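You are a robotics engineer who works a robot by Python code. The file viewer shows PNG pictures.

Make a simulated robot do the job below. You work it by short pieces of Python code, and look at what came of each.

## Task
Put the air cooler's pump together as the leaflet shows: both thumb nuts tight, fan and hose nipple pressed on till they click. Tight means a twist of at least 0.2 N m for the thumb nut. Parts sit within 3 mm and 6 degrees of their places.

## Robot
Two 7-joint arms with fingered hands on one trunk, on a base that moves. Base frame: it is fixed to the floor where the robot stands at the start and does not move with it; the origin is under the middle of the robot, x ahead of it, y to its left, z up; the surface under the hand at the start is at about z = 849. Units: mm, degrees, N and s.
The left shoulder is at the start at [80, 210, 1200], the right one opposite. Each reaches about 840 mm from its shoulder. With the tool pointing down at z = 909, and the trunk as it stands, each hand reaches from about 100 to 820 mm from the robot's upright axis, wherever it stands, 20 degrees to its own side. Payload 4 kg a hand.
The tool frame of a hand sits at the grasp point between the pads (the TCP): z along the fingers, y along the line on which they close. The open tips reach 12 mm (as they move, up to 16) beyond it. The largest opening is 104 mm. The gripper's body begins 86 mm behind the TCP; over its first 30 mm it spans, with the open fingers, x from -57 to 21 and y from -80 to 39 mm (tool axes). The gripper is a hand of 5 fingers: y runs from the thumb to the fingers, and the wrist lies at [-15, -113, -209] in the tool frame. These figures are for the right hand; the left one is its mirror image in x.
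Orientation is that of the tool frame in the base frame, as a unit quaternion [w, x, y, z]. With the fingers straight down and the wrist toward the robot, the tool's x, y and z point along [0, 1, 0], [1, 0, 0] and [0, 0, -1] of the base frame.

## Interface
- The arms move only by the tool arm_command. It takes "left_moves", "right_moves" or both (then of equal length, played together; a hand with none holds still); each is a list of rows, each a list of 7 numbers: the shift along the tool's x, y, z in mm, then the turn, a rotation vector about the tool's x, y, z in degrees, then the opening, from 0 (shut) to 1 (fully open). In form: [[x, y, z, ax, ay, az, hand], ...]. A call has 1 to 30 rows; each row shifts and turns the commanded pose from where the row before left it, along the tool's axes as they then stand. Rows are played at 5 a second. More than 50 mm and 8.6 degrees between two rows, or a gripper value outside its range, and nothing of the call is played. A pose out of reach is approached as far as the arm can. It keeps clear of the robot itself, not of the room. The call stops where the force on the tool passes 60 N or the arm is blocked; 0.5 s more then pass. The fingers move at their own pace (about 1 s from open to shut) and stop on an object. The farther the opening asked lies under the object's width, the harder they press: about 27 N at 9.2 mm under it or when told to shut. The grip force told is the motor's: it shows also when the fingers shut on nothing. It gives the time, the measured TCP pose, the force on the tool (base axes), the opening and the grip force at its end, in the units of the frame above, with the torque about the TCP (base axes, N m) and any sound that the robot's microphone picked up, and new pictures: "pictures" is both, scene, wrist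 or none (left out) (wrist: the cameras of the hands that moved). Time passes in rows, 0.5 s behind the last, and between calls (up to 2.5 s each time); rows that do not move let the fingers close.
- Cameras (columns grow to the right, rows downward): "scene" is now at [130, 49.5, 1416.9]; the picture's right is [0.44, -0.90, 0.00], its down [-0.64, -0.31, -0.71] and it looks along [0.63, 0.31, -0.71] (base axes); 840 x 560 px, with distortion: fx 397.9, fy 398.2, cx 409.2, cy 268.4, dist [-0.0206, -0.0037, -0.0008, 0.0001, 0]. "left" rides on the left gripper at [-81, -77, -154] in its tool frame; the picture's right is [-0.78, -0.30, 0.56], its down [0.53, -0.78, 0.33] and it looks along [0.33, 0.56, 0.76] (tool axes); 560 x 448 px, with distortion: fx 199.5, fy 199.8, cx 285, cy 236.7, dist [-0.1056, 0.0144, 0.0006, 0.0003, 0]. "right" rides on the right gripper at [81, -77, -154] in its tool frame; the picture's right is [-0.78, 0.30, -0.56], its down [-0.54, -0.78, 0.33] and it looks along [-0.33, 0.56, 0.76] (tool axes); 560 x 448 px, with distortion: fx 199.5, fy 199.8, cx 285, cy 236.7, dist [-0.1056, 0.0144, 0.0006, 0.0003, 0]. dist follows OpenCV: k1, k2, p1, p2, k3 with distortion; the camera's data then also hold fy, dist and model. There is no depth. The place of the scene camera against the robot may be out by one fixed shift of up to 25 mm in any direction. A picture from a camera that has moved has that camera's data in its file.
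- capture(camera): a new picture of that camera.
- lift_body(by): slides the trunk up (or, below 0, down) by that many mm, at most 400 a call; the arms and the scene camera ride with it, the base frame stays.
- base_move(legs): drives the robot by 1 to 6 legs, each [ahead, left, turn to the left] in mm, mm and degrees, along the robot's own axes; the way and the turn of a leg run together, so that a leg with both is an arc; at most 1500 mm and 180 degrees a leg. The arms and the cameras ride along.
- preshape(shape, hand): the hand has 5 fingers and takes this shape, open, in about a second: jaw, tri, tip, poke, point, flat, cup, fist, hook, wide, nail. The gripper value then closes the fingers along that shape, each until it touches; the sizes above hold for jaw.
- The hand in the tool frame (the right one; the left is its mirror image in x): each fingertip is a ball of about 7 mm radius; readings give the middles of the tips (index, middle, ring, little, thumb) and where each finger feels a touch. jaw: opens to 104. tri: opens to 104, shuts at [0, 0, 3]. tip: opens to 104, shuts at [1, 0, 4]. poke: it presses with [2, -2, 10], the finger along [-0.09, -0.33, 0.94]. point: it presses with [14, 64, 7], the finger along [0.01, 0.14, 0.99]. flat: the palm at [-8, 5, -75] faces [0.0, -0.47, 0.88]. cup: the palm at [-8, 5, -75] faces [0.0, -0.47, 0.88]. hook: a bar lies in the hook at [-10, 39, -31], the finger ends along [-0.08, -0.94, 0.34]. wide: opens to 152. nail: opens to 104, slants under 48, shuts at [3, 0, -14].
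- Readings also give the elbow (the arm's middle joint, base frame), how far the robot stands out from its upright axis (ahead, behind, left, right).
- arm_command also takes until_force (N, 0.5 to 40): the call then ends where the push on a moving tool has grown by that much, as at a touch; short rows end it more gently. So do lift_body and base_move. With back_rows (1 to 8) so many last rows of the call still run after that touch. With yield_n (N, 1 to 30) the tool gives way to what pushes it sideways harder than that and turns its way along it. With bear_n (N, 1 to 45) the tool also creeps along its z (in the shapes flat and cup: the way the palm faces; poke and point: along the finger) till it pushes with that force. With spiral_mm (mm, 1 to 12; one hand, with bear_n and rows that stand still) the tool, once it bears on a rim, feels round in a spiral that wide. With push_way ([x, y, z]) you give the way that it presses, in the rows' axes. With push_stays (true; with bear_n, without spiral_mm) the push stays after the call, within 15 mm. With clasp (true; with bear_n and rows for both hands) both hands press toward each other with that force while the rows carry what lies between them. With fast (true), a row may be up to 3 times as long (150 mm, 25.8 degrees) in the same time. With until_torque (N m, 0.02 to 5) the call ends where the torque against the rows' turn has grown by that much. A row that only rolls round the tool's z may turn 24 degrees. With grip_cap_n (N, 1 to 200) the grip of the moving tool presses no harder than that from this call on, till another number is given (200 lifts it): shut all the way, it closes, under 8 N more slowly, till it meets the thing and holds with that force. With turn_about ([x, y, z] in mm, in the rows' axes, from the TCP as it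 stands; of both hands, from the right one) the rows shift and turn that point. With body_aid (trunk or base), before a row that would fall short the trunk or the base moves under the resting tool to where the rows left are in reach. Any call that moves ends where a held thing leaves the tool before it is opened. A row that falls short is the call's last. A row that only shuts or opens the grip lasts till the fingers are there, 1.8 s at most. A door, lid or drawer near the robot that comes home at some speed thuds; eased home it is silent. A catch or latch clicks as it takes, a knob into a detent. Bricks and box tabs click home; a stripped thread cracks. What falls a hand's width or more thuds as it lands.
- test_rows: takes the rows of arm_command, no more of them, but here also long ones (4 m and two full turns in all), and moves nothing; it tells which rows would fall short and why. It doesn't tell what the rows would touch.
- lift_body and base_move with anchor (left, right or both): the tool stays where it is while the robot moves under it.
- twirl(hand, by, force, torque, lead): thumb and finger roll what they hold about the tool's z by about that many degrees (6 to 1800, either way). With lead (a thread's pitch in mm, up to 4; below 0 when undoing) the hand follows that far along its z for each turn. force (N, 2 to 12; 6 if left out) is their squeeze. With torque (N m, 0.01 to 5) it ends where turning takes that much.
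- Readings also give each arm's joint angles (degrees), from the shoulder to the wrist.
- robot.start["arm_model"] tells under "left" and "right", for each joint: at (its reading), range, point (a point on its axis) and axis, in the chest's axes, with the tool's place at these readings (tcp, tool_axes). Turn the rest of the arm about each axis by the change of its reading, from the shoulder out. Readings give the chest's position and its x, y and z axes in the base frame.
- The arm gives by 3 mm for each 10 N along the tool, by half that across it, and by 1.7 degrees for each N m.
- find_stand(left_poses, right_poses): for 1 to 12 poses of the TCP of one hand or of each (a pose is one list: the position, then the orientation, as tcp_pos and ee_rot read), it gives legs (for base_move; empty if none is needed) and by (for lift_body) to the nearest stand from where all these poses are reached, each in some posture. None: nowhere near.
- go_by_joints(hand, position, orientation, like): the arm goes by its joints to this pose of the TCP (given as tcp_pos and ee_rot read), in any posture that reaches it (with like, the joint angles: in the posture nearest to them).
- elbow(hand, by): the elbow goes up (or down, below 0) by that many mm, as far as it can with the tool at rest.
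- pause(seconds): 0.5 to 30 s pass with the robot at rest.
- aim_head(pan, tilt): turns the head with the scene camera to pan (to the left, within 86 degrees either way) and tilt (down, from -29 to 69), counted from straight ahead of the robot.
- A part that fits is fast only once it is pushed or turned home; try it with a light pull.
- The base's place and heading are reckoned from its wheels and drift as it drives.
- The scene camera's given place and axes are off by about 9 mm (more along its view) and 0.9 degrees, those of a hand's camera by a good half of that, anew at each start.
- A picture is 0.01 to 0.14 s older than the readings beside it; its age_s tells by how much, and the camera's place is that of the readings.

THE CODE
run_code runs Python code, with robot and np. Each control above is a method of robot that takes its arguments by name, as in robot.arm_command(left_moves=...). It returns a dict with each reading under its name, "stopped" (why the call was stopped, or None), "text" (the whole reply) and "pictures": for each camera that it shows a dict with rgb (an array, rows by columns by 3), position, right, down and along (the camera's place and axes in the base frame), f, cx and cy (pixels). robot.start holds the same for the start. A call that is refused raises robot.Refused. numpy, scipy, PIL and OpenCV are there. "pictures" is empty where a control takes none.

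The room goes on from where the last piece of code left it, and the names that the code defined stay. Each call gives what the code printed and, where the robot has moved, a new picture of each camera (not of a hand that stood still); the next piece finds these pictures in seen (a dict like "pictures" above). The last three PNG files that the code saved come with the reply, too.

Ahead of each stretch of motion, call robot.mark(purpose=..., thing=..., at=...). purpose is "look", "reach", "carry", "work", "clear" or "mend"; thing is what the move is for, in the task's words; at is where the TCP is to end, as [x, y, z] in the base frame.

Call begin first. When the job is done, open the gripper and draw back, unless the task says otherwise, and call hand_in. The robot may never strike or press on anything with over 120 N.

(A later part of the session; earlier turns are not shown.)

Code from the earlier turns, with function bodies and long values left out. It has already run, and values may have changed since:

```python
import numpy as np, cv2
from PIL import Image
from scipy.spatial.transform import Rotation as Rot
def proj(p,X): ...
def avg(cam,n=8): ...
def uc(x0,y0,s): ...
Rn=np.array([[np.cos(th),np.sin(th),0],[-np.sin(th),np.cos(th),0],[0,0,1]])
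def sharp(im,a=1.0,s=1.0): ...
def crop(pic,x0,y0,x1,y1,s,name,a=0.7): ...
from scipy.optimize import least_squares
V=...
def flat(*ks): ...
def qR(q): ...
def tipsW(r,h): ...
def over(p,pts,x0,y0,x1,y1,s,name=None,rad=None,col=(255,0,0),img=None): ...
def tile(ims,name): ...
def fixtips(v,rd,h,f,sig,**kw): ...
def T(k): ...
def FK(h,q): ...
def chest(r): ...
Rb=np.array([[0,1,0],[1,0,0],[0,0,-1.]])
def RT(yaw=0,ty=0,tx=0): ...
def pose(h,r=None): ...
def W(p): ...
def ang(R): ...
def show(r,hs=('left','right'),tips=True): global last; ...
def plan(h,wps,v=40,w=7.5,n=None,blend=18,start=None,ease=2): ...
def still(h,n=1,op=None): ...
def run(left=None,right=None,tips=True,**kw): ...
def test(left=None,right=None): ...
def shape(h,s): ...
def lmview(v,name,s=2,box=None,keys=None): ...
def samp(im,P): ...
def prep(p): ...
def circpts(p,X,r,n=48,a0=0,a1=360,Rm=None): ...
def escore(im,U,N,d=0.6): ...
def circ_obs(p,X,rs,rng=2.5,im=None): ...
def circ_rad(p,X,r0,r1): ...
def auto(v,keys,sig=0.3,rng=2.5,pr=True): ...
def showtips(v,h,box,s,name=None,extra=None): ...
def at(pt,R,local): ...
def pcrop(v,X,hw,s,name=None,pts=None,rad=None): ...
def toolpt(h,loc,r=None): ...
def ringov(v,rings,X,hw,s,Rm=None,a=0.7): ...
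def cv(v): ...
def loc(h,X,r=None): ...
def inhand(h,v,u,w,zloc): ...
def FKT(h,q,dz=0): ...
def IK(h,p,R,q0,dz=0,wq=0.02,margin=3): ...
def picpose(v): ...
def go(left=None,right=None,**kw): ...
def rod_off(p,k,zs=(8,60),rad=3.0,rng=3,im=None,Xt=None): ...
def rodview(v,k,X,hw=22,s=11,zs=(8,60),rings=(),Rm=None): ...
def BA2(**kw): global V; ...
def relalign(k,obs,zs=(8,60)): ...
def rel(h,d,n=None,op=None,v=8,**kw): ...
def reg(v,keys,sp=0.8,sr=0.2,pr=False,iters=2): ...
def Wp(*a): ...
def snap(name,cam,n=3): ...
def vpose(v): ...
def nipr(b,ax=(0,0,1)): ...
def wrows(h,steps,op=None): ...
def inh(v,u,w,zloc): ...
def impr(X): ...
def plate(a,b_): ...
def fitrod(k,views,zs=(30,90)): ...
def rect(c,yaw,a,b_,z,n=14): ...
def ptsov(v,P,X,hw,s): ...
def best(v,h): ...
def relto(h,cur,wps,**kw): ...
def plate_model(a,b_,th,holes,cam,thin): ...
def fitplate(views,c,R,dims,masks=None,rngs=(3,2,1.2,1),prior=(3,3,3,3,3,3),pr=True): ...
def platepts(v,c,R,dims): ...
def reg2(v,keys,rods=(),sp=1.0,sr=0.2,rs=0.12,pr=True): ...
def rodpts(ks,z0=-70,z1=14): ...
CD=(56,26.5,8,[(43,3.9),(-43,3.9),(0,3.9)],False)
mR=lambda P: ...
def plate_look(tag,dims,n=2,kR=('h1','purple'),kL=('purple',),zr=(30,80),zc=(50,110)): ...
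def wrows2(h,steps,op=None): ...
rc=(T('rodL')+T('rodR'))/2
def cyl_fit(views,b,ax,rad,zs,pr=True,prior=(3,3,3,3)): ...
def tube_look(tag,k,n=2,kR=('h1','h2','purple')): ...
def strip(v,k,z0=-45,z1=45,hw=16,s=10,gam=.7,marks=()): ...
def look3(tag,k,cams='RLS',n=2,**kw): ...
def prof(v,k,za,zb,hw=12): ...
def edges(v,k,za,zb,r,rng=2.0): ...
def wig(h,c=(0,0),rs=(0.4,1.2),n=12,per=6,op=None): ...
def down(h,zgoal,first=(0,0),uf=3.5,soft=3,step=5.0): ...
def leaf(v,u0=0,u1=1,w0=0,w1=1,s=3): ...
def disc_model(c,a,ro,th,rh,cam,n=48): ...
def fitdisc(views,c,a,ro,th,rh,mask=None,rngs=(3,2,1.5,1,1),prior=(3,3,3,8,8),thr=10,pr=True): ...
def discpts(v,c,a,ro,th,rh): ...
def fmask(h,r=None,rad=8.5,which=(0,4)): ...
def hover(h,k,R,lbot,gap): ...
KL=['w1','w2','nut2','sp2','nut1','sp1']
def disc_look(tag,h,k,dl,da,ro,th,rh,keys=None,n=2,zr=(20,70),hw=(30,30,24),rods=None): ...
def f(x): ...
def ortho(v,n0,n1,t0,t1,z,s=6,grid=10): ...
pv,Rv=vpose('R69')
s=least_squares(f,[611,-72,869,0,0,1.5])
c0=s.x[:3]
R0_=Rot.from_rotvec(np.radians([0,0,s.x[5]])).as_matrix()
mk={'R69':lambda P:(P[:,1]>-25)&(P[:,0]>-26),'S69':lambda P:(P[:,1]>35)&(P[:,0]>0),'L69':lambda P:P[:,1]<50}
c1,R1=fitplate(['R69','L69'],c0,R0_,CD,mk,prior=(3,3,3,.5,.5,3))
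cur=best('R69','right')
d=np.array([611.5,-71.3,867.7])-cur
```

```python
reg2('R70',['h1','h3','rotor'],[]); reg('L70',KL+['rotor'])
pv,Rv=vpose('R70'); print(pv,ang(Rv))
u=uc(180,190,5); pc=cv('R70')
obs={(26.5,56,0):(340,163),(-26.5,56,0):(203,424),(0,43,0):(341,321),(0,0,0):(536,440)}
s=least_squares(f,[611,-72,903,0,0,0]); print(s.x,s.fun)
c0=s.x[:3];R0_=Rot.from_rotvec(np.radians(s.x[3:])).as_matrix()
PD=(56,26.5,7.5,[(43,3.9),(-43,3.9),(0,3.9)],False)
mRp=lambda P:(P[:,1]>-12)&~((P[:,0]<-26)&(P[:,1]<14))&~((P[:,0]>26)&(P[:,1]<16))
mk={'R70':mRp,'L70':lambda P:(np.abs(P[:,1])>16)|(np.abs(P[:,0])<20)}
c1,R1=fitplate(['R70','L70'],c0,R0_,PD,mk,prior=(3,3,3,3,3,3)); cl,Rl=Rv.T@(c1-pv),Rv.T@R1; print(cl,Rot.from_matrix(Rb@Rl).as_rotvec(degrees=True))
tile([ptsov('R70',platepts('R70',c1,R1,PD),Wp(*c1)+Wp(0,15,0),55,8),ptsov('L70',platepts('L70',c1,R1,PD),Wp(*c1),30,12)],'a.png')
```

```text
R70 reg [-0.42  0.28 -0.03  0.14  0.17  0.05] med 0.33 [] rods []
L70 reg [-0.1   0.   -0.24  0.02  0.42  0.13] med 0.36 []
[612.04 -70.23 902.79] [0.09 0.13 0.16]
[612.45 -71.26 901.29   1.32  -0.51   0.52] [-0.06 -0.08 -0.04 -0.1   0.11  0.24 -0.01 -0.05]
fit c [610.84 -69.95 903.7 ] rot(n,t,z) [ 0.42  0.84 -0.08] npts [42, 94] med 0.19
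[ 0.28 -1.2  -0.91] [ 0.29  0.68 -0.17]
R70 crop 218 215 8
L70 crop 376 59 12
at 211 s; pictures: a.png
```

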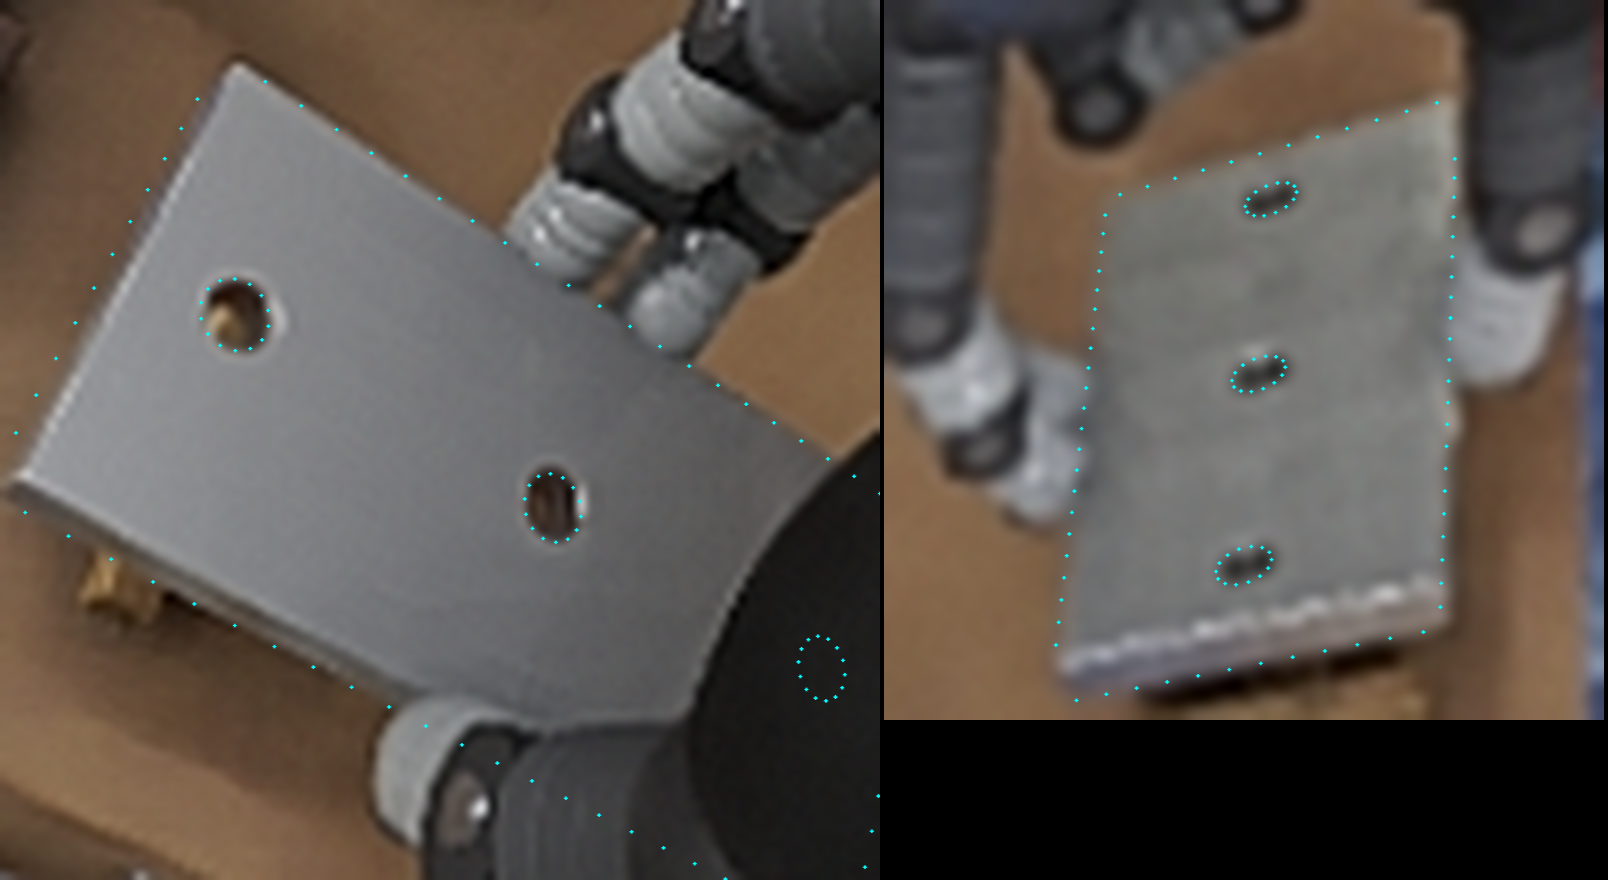

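```python
Rh=RT(0.85); tgt=at([rc[0],rc[1],1059+6+7],Rh,cl); tgt[2]=1072; print(rc,tgt)
rows=plan('right',[([622,-66,1035],Rh),([650,-20,1092],Rh),([tgt[0]-2,tgt[1]-8,1090],Rh),(tgt+[0,0,6],Rh),(tgt,Rh)],v=34,blend=14)
print(len(rows)); r=go(right=rows)
for c,k in (('right','R'),('left','L'),('scene','S')): snap(k+'71',c,2)
tile([strip('R71',k,z0=-50,z1=50,hw=16,s=12) for k in ('rodL','rodC')]+[strip('S71',k,z0=-50,z1=50,hw=16,s=12) for k in ('rodL','rodR')],'a.png')
tile([strip('L71',k,z0=-50,z1=50,hw=16,s=12) for k in ('rodL','rodC','rodR')]+[strip('S71','rodC',z0=-50,z1=50,hw=16,s=12)],'b.png')
```

```text
[ 684.38   87.15 1043.41] [ 685.58   86.88 1072.  ]
12
t=213.4 stopped=None
right T [ 685.07   86.71 1071.4 ] yaw,ty,tx [ 0.99 -0.22 -0.29] F [-0.39 -0.18 -1.7 ] M [0.01 0.01 0.  ] open 47.4 grip 12.4 tri
  tips [[8.9, 30.9, 4.7], [-9.5, 30.3, 3.9], [-24.9, -5.0, -64.1], [-37.5, -5.9, -70.0], [0.1, -32.7, 2.9]] q [5.2, 46.4, -63.5, 99.9, 9.9, -100.7, 60.6] elb [ 504.32 -191.37 1136.7 ]
  >> right_touch: [[9.4, 25.5, 3.7], [-9.0, 26.4, 4.6], -, -, [-0.3, -28.0, 2.5]]
  >> right joints allow a turn about the tool's z of: [110.0, -220.0]
R71 right of picture = (n,t) [-0.45 -0.89]
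R71 right of picture = (n,t) [-0.73 -0.68]
S71 right of picture = (n,t) [ 0.22 -0.97]
S71 right of picture = (n,t) [-0.04 -1.  ]
L71 right of picture = (n,t) [-0.84 -0.54]
L71 right of picture = (n,t) [-0.89 -0.46]
L71 right of picture = (n,t) [-0.91 -0.41]
S71 right of picture = (n,t) [ 0.09 -1.  ]
at 213 s; pictures: scene, right, a.png, b.png
```

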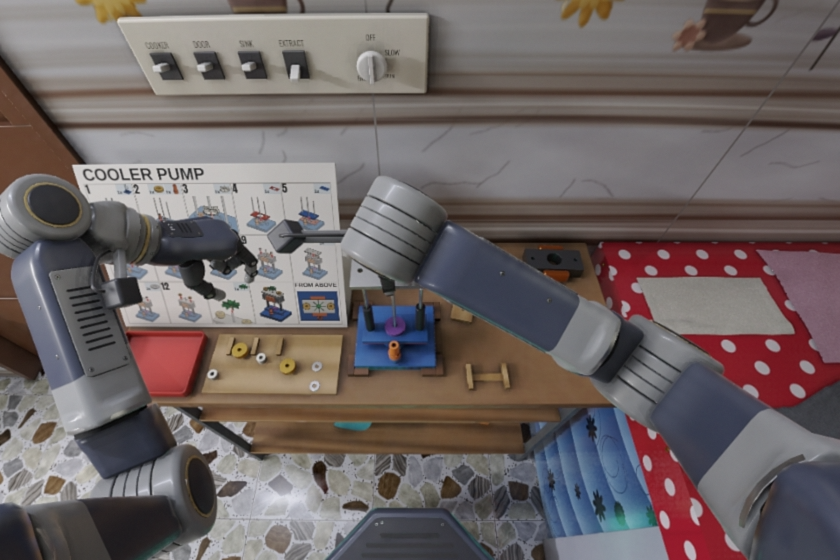

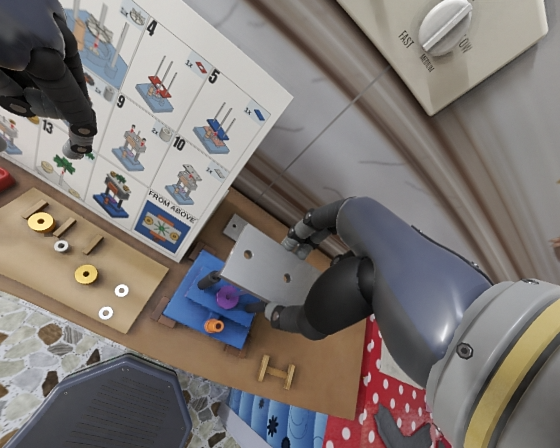

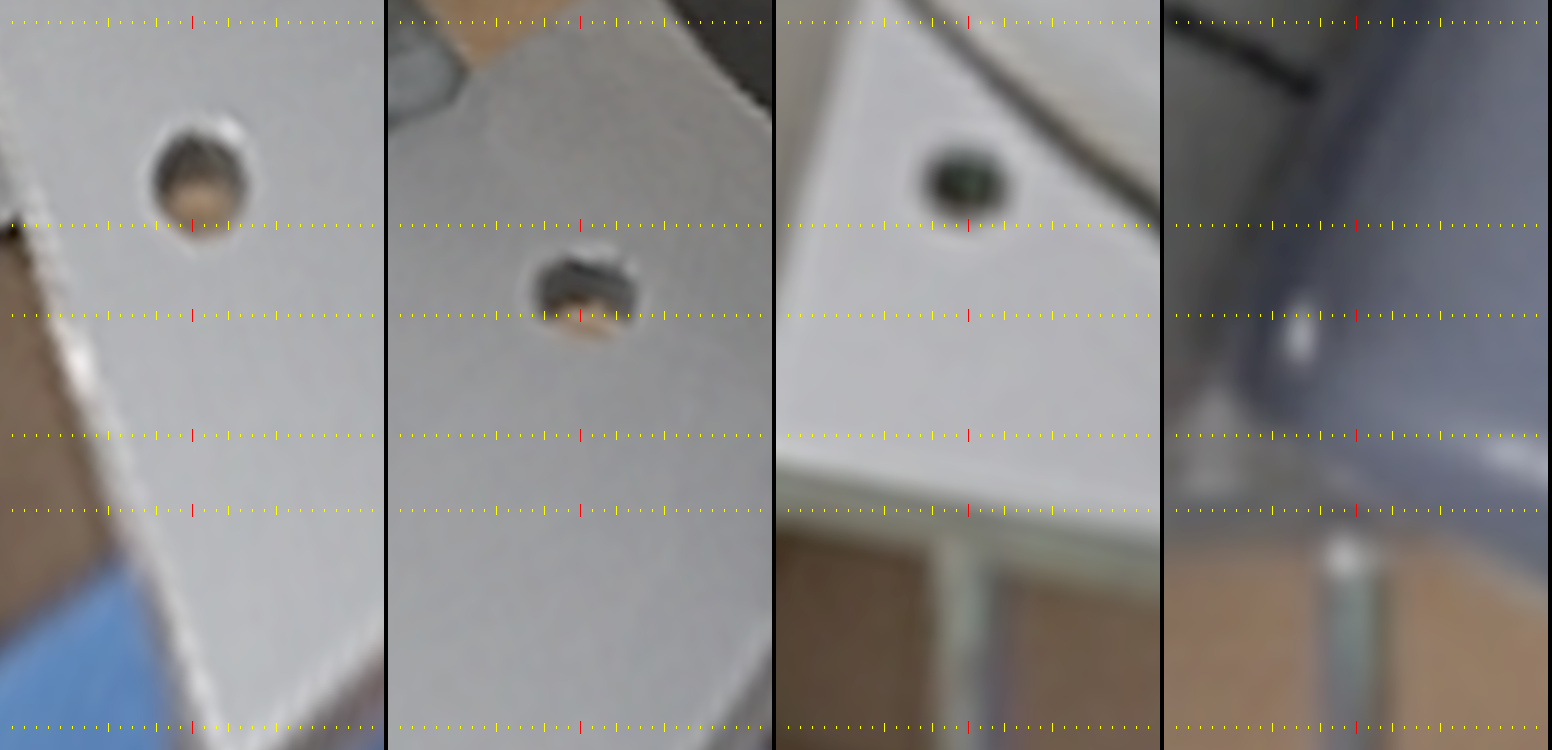

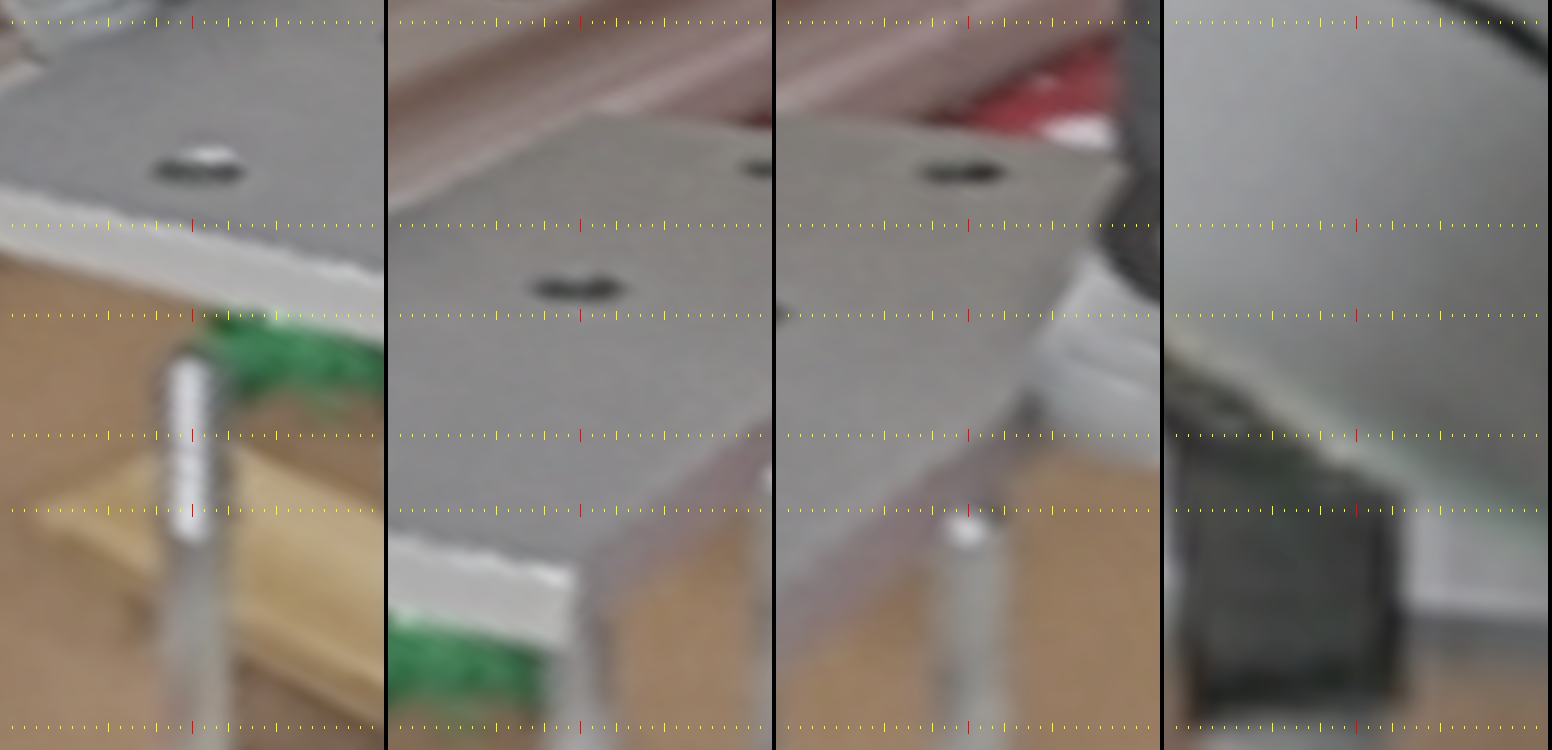

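```python
r=go(right=wrows2('right',[(0.2,-0.45,-0.5,0,0,-0.5),(0,0,-2),(0,0,-3),(0,0,-4),(0,0,-4),(0,0,-3)]),until_force=3.5)
for c,k in (('right','R'),('left','L'),('scene','S')): snap(k+'72',c,2)
tile([strip('L72',k,z0=-50,z1=30,hw=14,s=13) for k in ('rodL','rodC','rodR')]+[strip('S72','rodL',z0=-50,z1=30,hw=14,s=13)],'b.png')
tile([strip('R72',k,z0=-50,z1=30,hw=14,s=13) for k in ('rodL','rodC')],'a.png')
```

```text
t=215.1 stopped=None
right T [ 685.54   87.39 1053.8 ] yaw,ty,tx [ 0.58 -0.19 -0.13] F [ 0.88  0.63 -1.7 ] M [-0.01 -0.02 -0.01] open 47.4 grip 11.5 tri
  tips [[8.9, 30.9, 4.7], [-9.5, 30.3, 3.9], [-24.9, -5.0, -64.1], [-37.5, -5.9, -70.0], [0.1, -32.7, 2.9]] q [5.9, 44.3, -64.7, 99.0, 8.1, -98.6, 61.1] elb [ 498.49 -188.98 1127.9 ]
  >> right_touch: [[9.4, 26.2, 4.0], [-9.0, 25.7, 4.3], -, -, [0.0, -27.6, 3.1]]
  >> right joints allow a turn about the tool's z of: [30.0, -220.0]
L72 right of picture = (n,t) [-0.84 -0.54]
L72 right of picture = (n,t) [-0.89 -0.46]
L72 right of picture = (n,t) [-0.91 -0.41]
S72 right of picture = (n,t) [ 0.22 -0.98]
R72 right of picture = (n,t) [-0.45 -0.89]
R72 right of picture = (n,t) [-0.74 -0.68]
at 215 s; pictures: scene, right, b.png, a.png
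```

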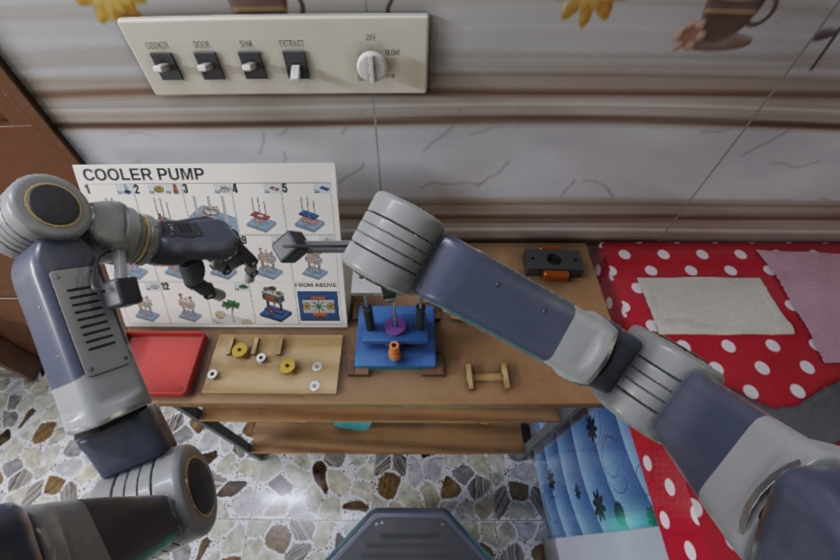

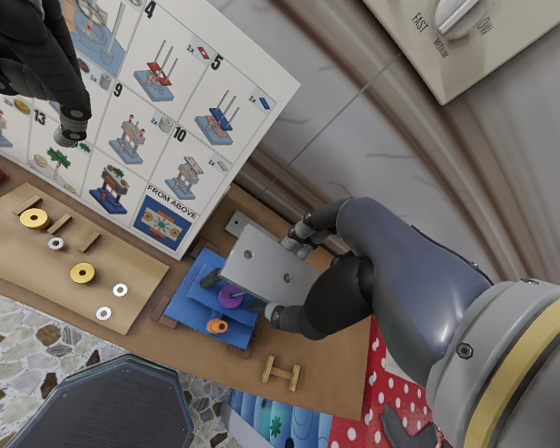

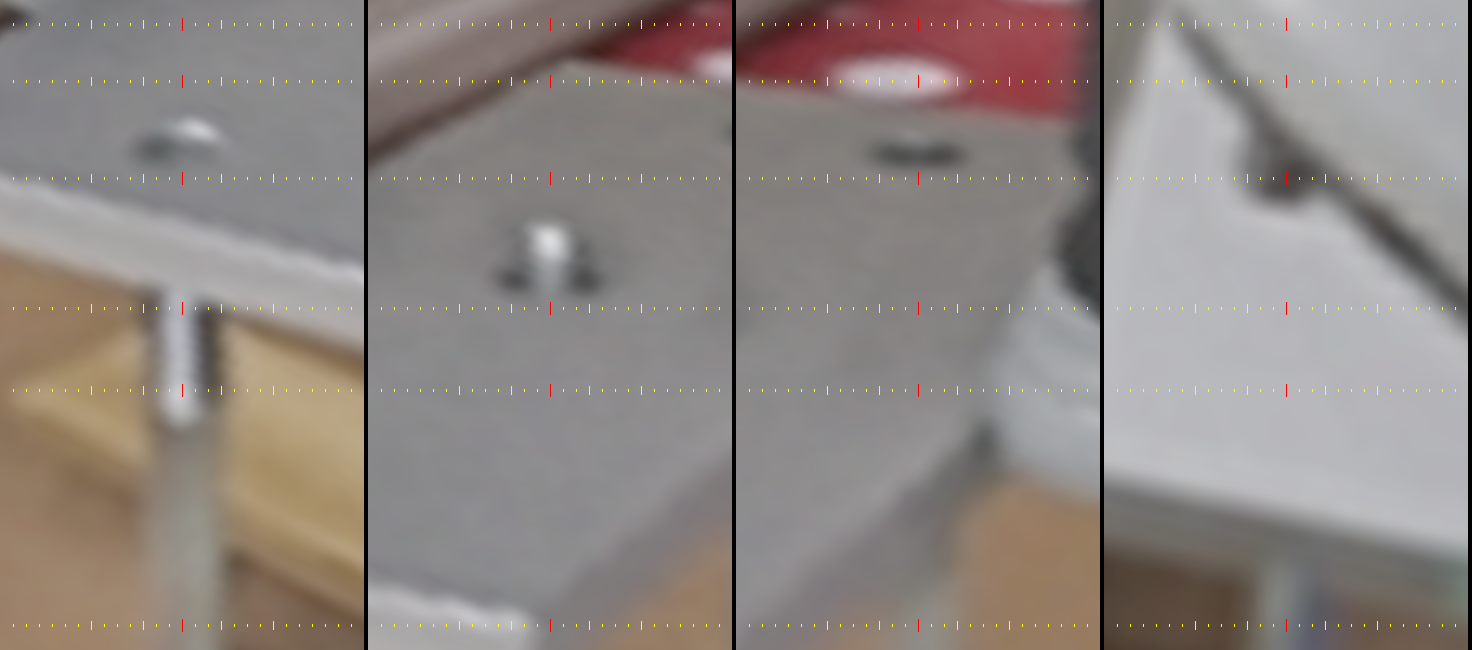

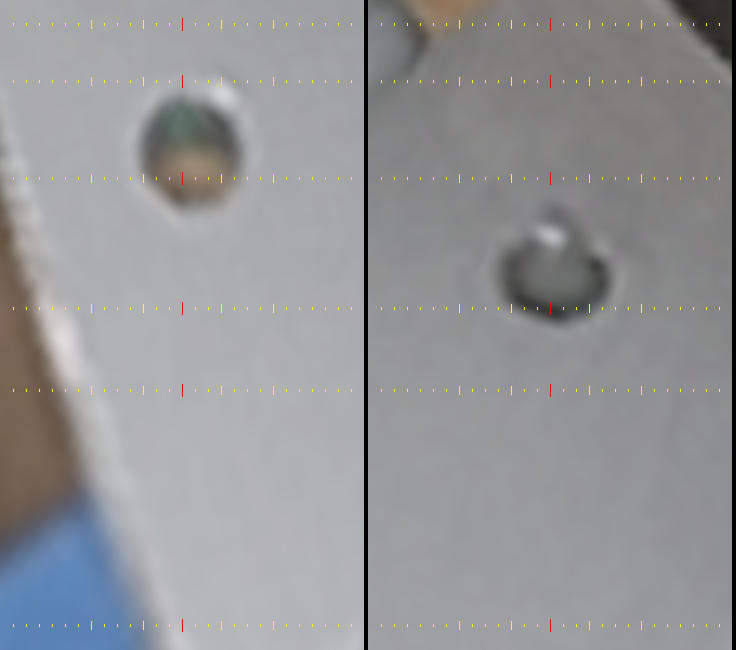

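```python
r=down('right',994,uf=4)
```

```text
t=218.7 stopped=stopped in row 14 (right hand): the force on the tool changed by as much as was asked; the commanded pose now lies on the row's line, as far along as the tool got
right T [686.6  87.1 996.2] yaw,ty,tx [ 0.58 -0.35 -0.1 ] F [ 0.76  1.75 -0.9 ] M [-0.09  0.02  0.03] open 46.4 grip 11.8 tri
  >> right_touch: [[8.8, 25.9, 3.8], [-8.9, 25.7, 4.2], -, -, [0.7, -27.9, 3.3]]
  >> right joints allow a turn about the tool's z of: [50.0, -210.0]
  >> stopped in row 14 (right hand): the force on the tool changed by as much as was asked; the commanded pose now lies on the row's line, as far along as the tool got
at 219 s; pictures: scene, right
```

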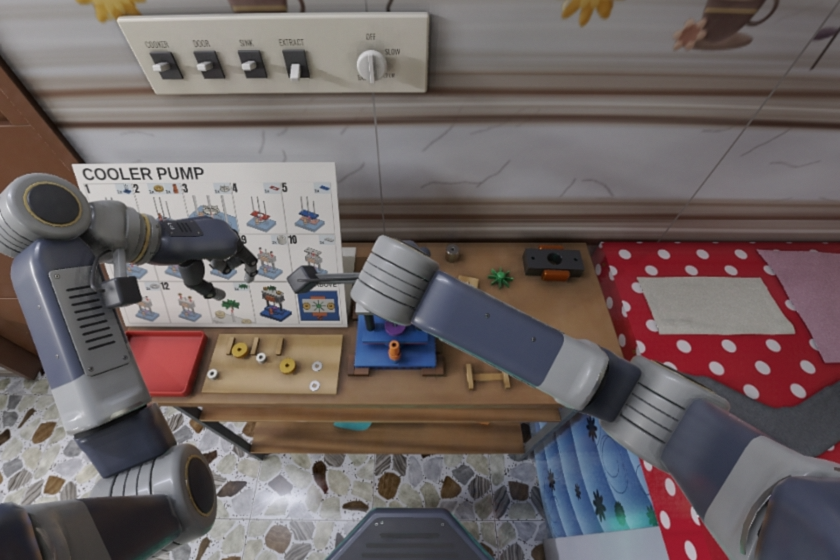

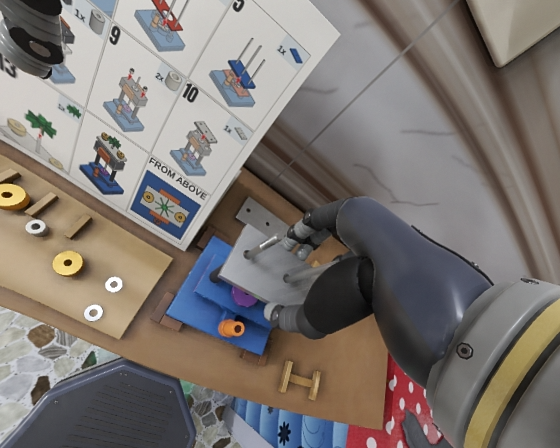

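```python
tile([ortho('R64',800,915,-300,-160,879.8,5),ortho('S71',800,915,-300,-160,879.8,5)],'a.png')
tile([crop(V['R65'][0],255,115,375,235,6,None),crop(V['R66'][0],245,125,365,245,6,None)],'b.png')
Image.fromarray(np.hstack([V['R64'][0]['rgb'],V['S66'][0]['rgb'][:448,400:]])).save('c.png')
```

```text
at 219 s; pictures: a.png, b.png, c.png
```

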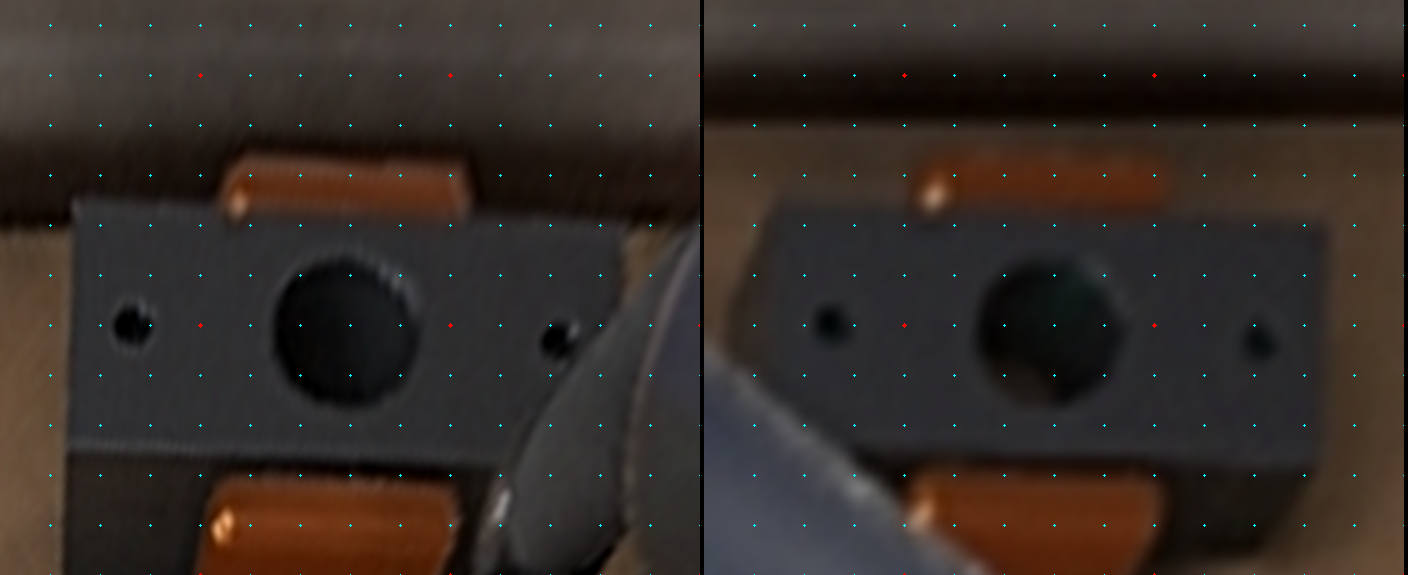

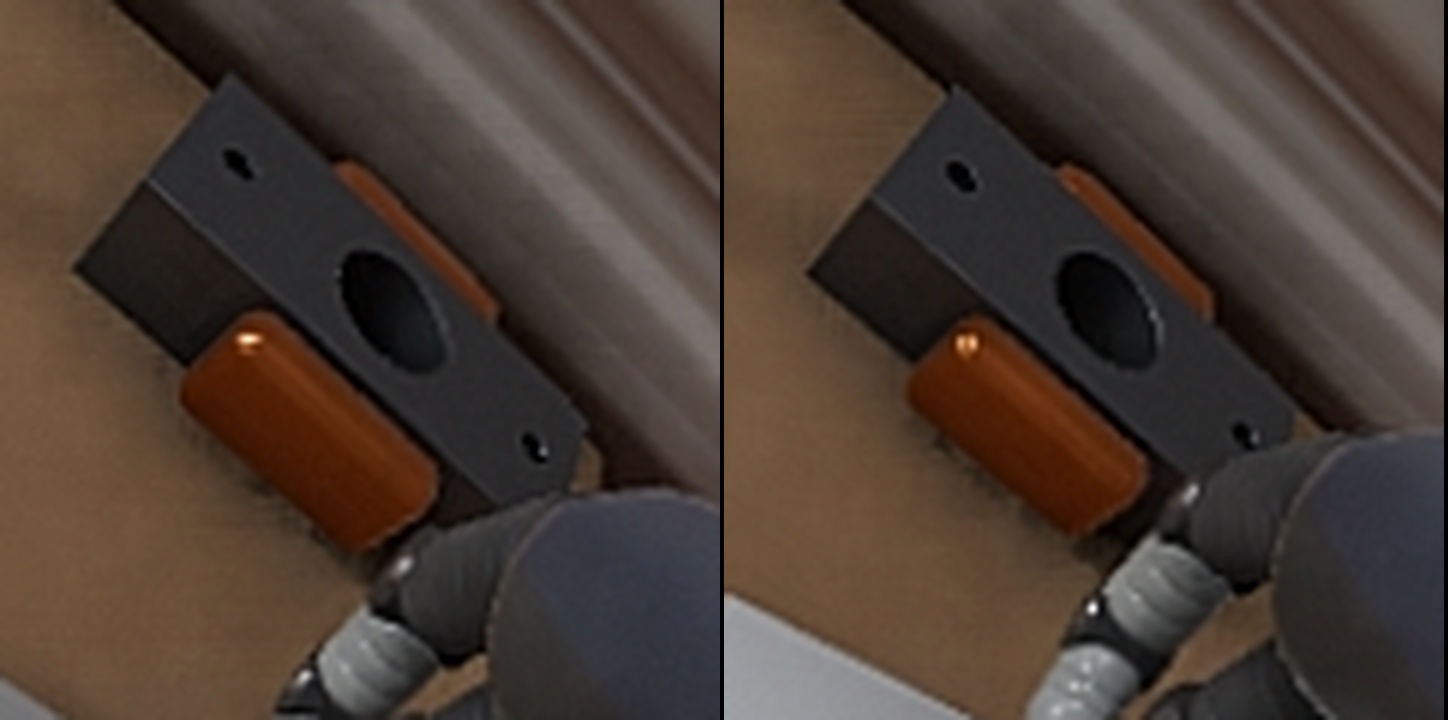

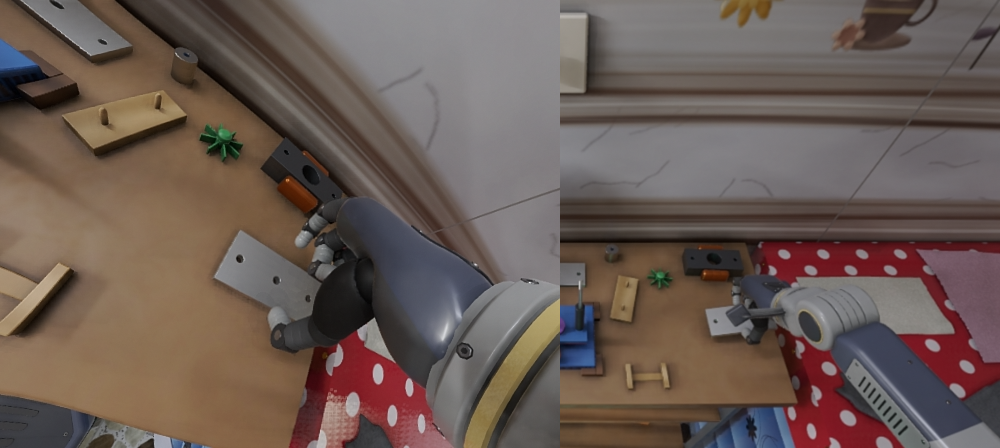

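```python
def wallview(v,n_,t0,t1,z0,z1,s=2):
    p=cv(v); zs=np.arange(z1,z0,-1/s); ts=np.arange(t1,t0,-1/s); Z,Tt=np.meshgrid(zs,ts,indexing='ij')
    P=np.stack([np.full_like(Z,n_),Tt,Z],-1).reshape(-1,3)@Rn
    U=proj(p,P).reshape(len(zs),len(ts),2).astype(np.float32); return cv2.remap(p['rgb'],U[...,0],U[...,1],cv2.INTER_CUBIC)
res=[]
for n_ in np.arange(885,945,3.):
    a_=wallview('R64',n_,-420,-200,900,1020).astype(float).mean(-1); b_=wallview('S66',n_,-420,-200,900,1020).astype(float).mean(-1)
    hp=lambda x:cv2.GaussianBlur(x,(0,0),2)-cv2.GaussianBlur(x,(0,0),8)
    a_,b_=hp(a_),hp(b_); res.append((n_,round(float((a_*b_).sum()/np.sqrt((a_**2).sum()*(b_**2).sum())),2)))
print(res)
n_=max(res,key=lambda x:x[1])[0]
tile([wallview('R64',n_,-420,-100,850,1050),wallview('S66',n_,-420,-100,850,1050)],'a.png')
```

```text
[(np.float64(885.0), -0.06), (np.float64(888.0), -0.15), (np.float64(891.0), -0.08), (np.float64(894.0), 0.12), (np.float64(897.0), 0.22), (np.float64(900.0), 0.03), (np.float64(903.0), -0.3), (np.float64(906.0), -0.51), (np.float64(909.0), -0.42), (np.float64(912.0), -0.06), (np.float64(915.0), 0.5), (np.float64(918.0), 0.91), (np.float64(921.0), 0.64), (np.float64(924.0), 0.05), (np.float64(927.0), -0.25), (np.float64(930.0), -0.3), (np.float64(933.0), -0.19), (np.float64(936.0), -0.02), (np.float64(939.0), 0.06), (np.float64(942.0), 0.14)]
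at 219 s; pictures: a.png
```

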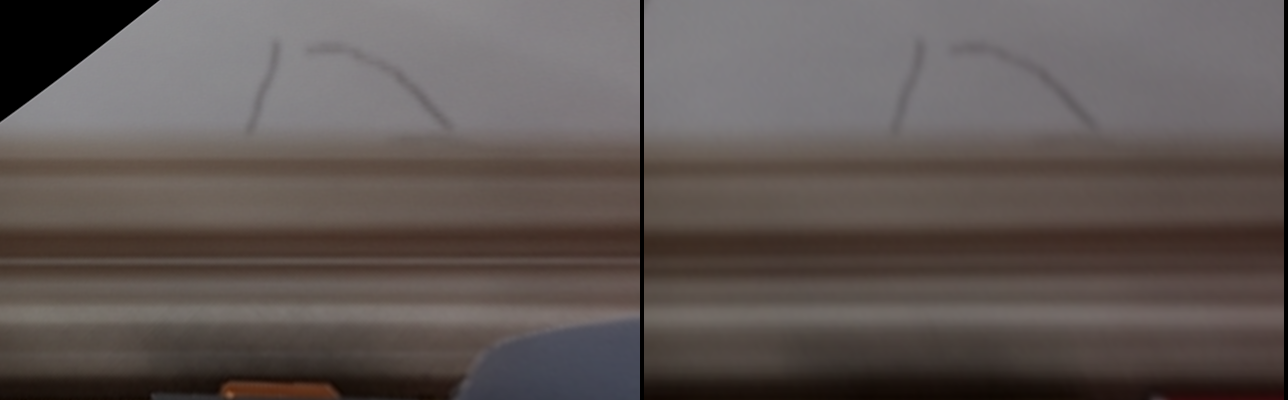

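```python
def sideview(v,pv,Rv,x,y0=-80,y1=90,z0=-130,z1=20,s=4):
    p=cv(v); ys=np.arange(y1,y0,-1/s); zs=np.arange(z0,z1,1/s); Z,Y=np.meshgrid(zs,ys,indexing='ij')
    P=(pv+np.stack([np.full_like(Z,x),Y,Z],-1).reshape(-1,3)@Rv.T)@Rn
    U=proj(p,P).reshape(len(zs),len(ys),2).astype(np.float32); im=cv2.remap(sharp(p['rgb'],.5),U[...,0],U[...,1],cv2.INTER_CUBIC); im=np.clip(255*(im/255.)**.7,0,255).astype(np.uint8)
    for y in range(y0,y1,10):
        for z in range(z0,z1,10): cv2.circle(im,(int((y1-y)*s),int((z-z0)*s)),2 if y%50==0 and z%50==0 else 1,(255,0,0) if y%50==0 and z%50==0 else (0,255,255),-1)
    return im
tile([sideview('L69',*vpose('R69'),10),sideview('L70',*vpose('R70'),10)],'a.png')
# coil outline
sy=-2.0; Rs_=Rot.from_euler('z',sy,degrees=True).as_matrix(); sc_=np.array([848.0,-229.0,879.8])
def box(c,R,lo,hi,n=12):
    P=[]
    for ax in range(3):
        o=[i for i in range(3) if i!=ax]
        for a_ in (lo[o[0]],hi[o[0]]):
            for b_ in (lo[o[1]],hi[o[1]]):
                for s_ in np.linspace(lo[ax],hi[ax],n):
                    q=np.zeros(3); q[ax]=s_; q[o[0]]=a_; q[o[1]]=b_; P.append(q)
    return (c+np.array(P)@R.T)@Rn
PB=np.vstack([box(sc_,Rs_,(-24,-55,-28.7),(24,55,0)),box(sc_,Rs_,(-37,-25,-26),(-24,25,-3),8),box(sc_,Rs_,(24,-25,-26),(37,25,-3),8)])
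tile([ptsov('R65',PB,Wp(*sc_)-[0,0,12],52,7),ptsov('S66',PB,Wp(*sc_)-[0,0,12],36,10)],'b.png')
```

```text
R65 crop 261 119 7
S66 crop 515 226 10
at 219 s; pictures: a.png, b.png
```

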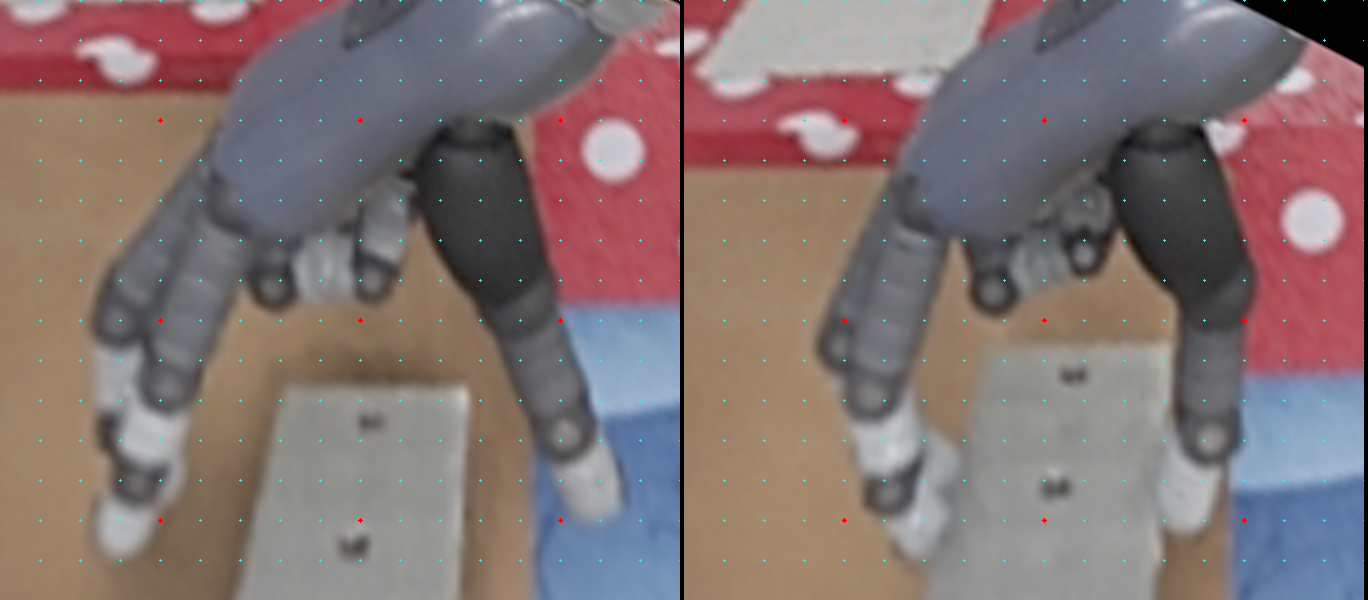

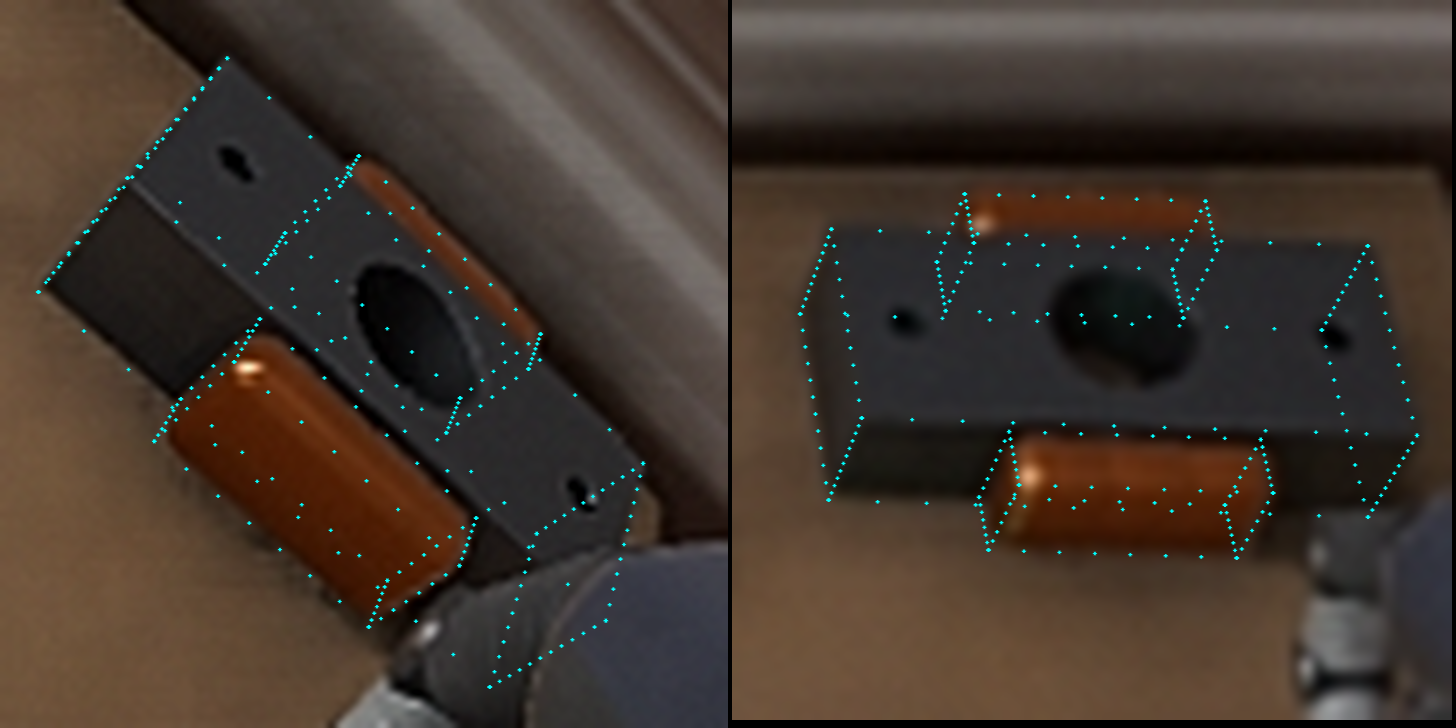

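```python
robot.mark(purpose='clear',thing='first grey plate',at=W([686,87,1080]))
r=go(right=wrows('right',[(0,0.4,1.0)],64),tips=False)
Rst=RT(-2.0,0,-4.5); gs=at([847.6,-229.0,867.0],Rst,[0,0,3.5]); print(gs)
robot.mark(purpose='reach',thing='stator',at=W(gs))
p,R=pose('right')
rows=plan('right',[([686,87,1055],R,64),([687,78,1090],R,66),([720,-20,1080],RT(0,0,-1),74),([815,-205,950],Rst,82),([840,-229,915],Rst,82),([842,-229,900],Rst,82)],v=40,blend=14)
print(len(rows)); r=go(right=rows)
snap('R73','right',2); snap('S73','scene',2); snap('L73','left',2)
reg('R73',['st1','stC','rotor','h3','h2']); pv,Rv=vpose('R73'); print(pv,ang(Rv))
tile([ptsov('R73',PB,Wp(*sc_)-[0,0,12],72,6),crop(V['L73'][0],270,0,400,160,5,None)],'a.png')
```

```text
t=219.4 stopped=None
right T [685.87  88.01 999.1 ] yaw,ty,tx [ 0.58 -0.12 -0.22] F [1.33 0.14 0.1 ] M [-0.   -0.01  0.02] open 52.3 grip 0.1 tri
  >> right joints allow a turn about the tool's z of: [50.0, -210.0]
[ 847.33 -228.99  870.49]
15
t=223.0 stopped=None
right T [ 841.91 -231.12  900.6 ] yaw,ty,tx [-2.21 -0.12 -4.33] F [ 0.64  0.29 -0.1 ] M [-0.04 -0.04  0.  ] open 83.8 grip 0.1 tri
  tips [[9.3, 47.0, 5.5], [-9.2, 46.7, 3.8], [-25.6, -7.0, -54.8], [-35.8, -8.0, -61.5], [-0.2, -48.0, 2.9]] q [45.4, 38.9, -62.4, 63.8, 24.5, -44.6, 14.1] elb [ 414.26 -290.65 1109.  ]
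  >> right joints allow a turn about the tool's z of: [100.0, -70.0]
R73 reg [-1.24  0.69 -2.01  0.14 -0.02 -0.18] med 1.10 [('st1', 1.1), ('rotor', 5.6), ('h3', 1.1)]
[ 840.8  -229.83  897.23] [-2.23 -0.07 -4.33]
R73 crop 199 205 6
at 223 s; pictures: scene, right, a.png
```

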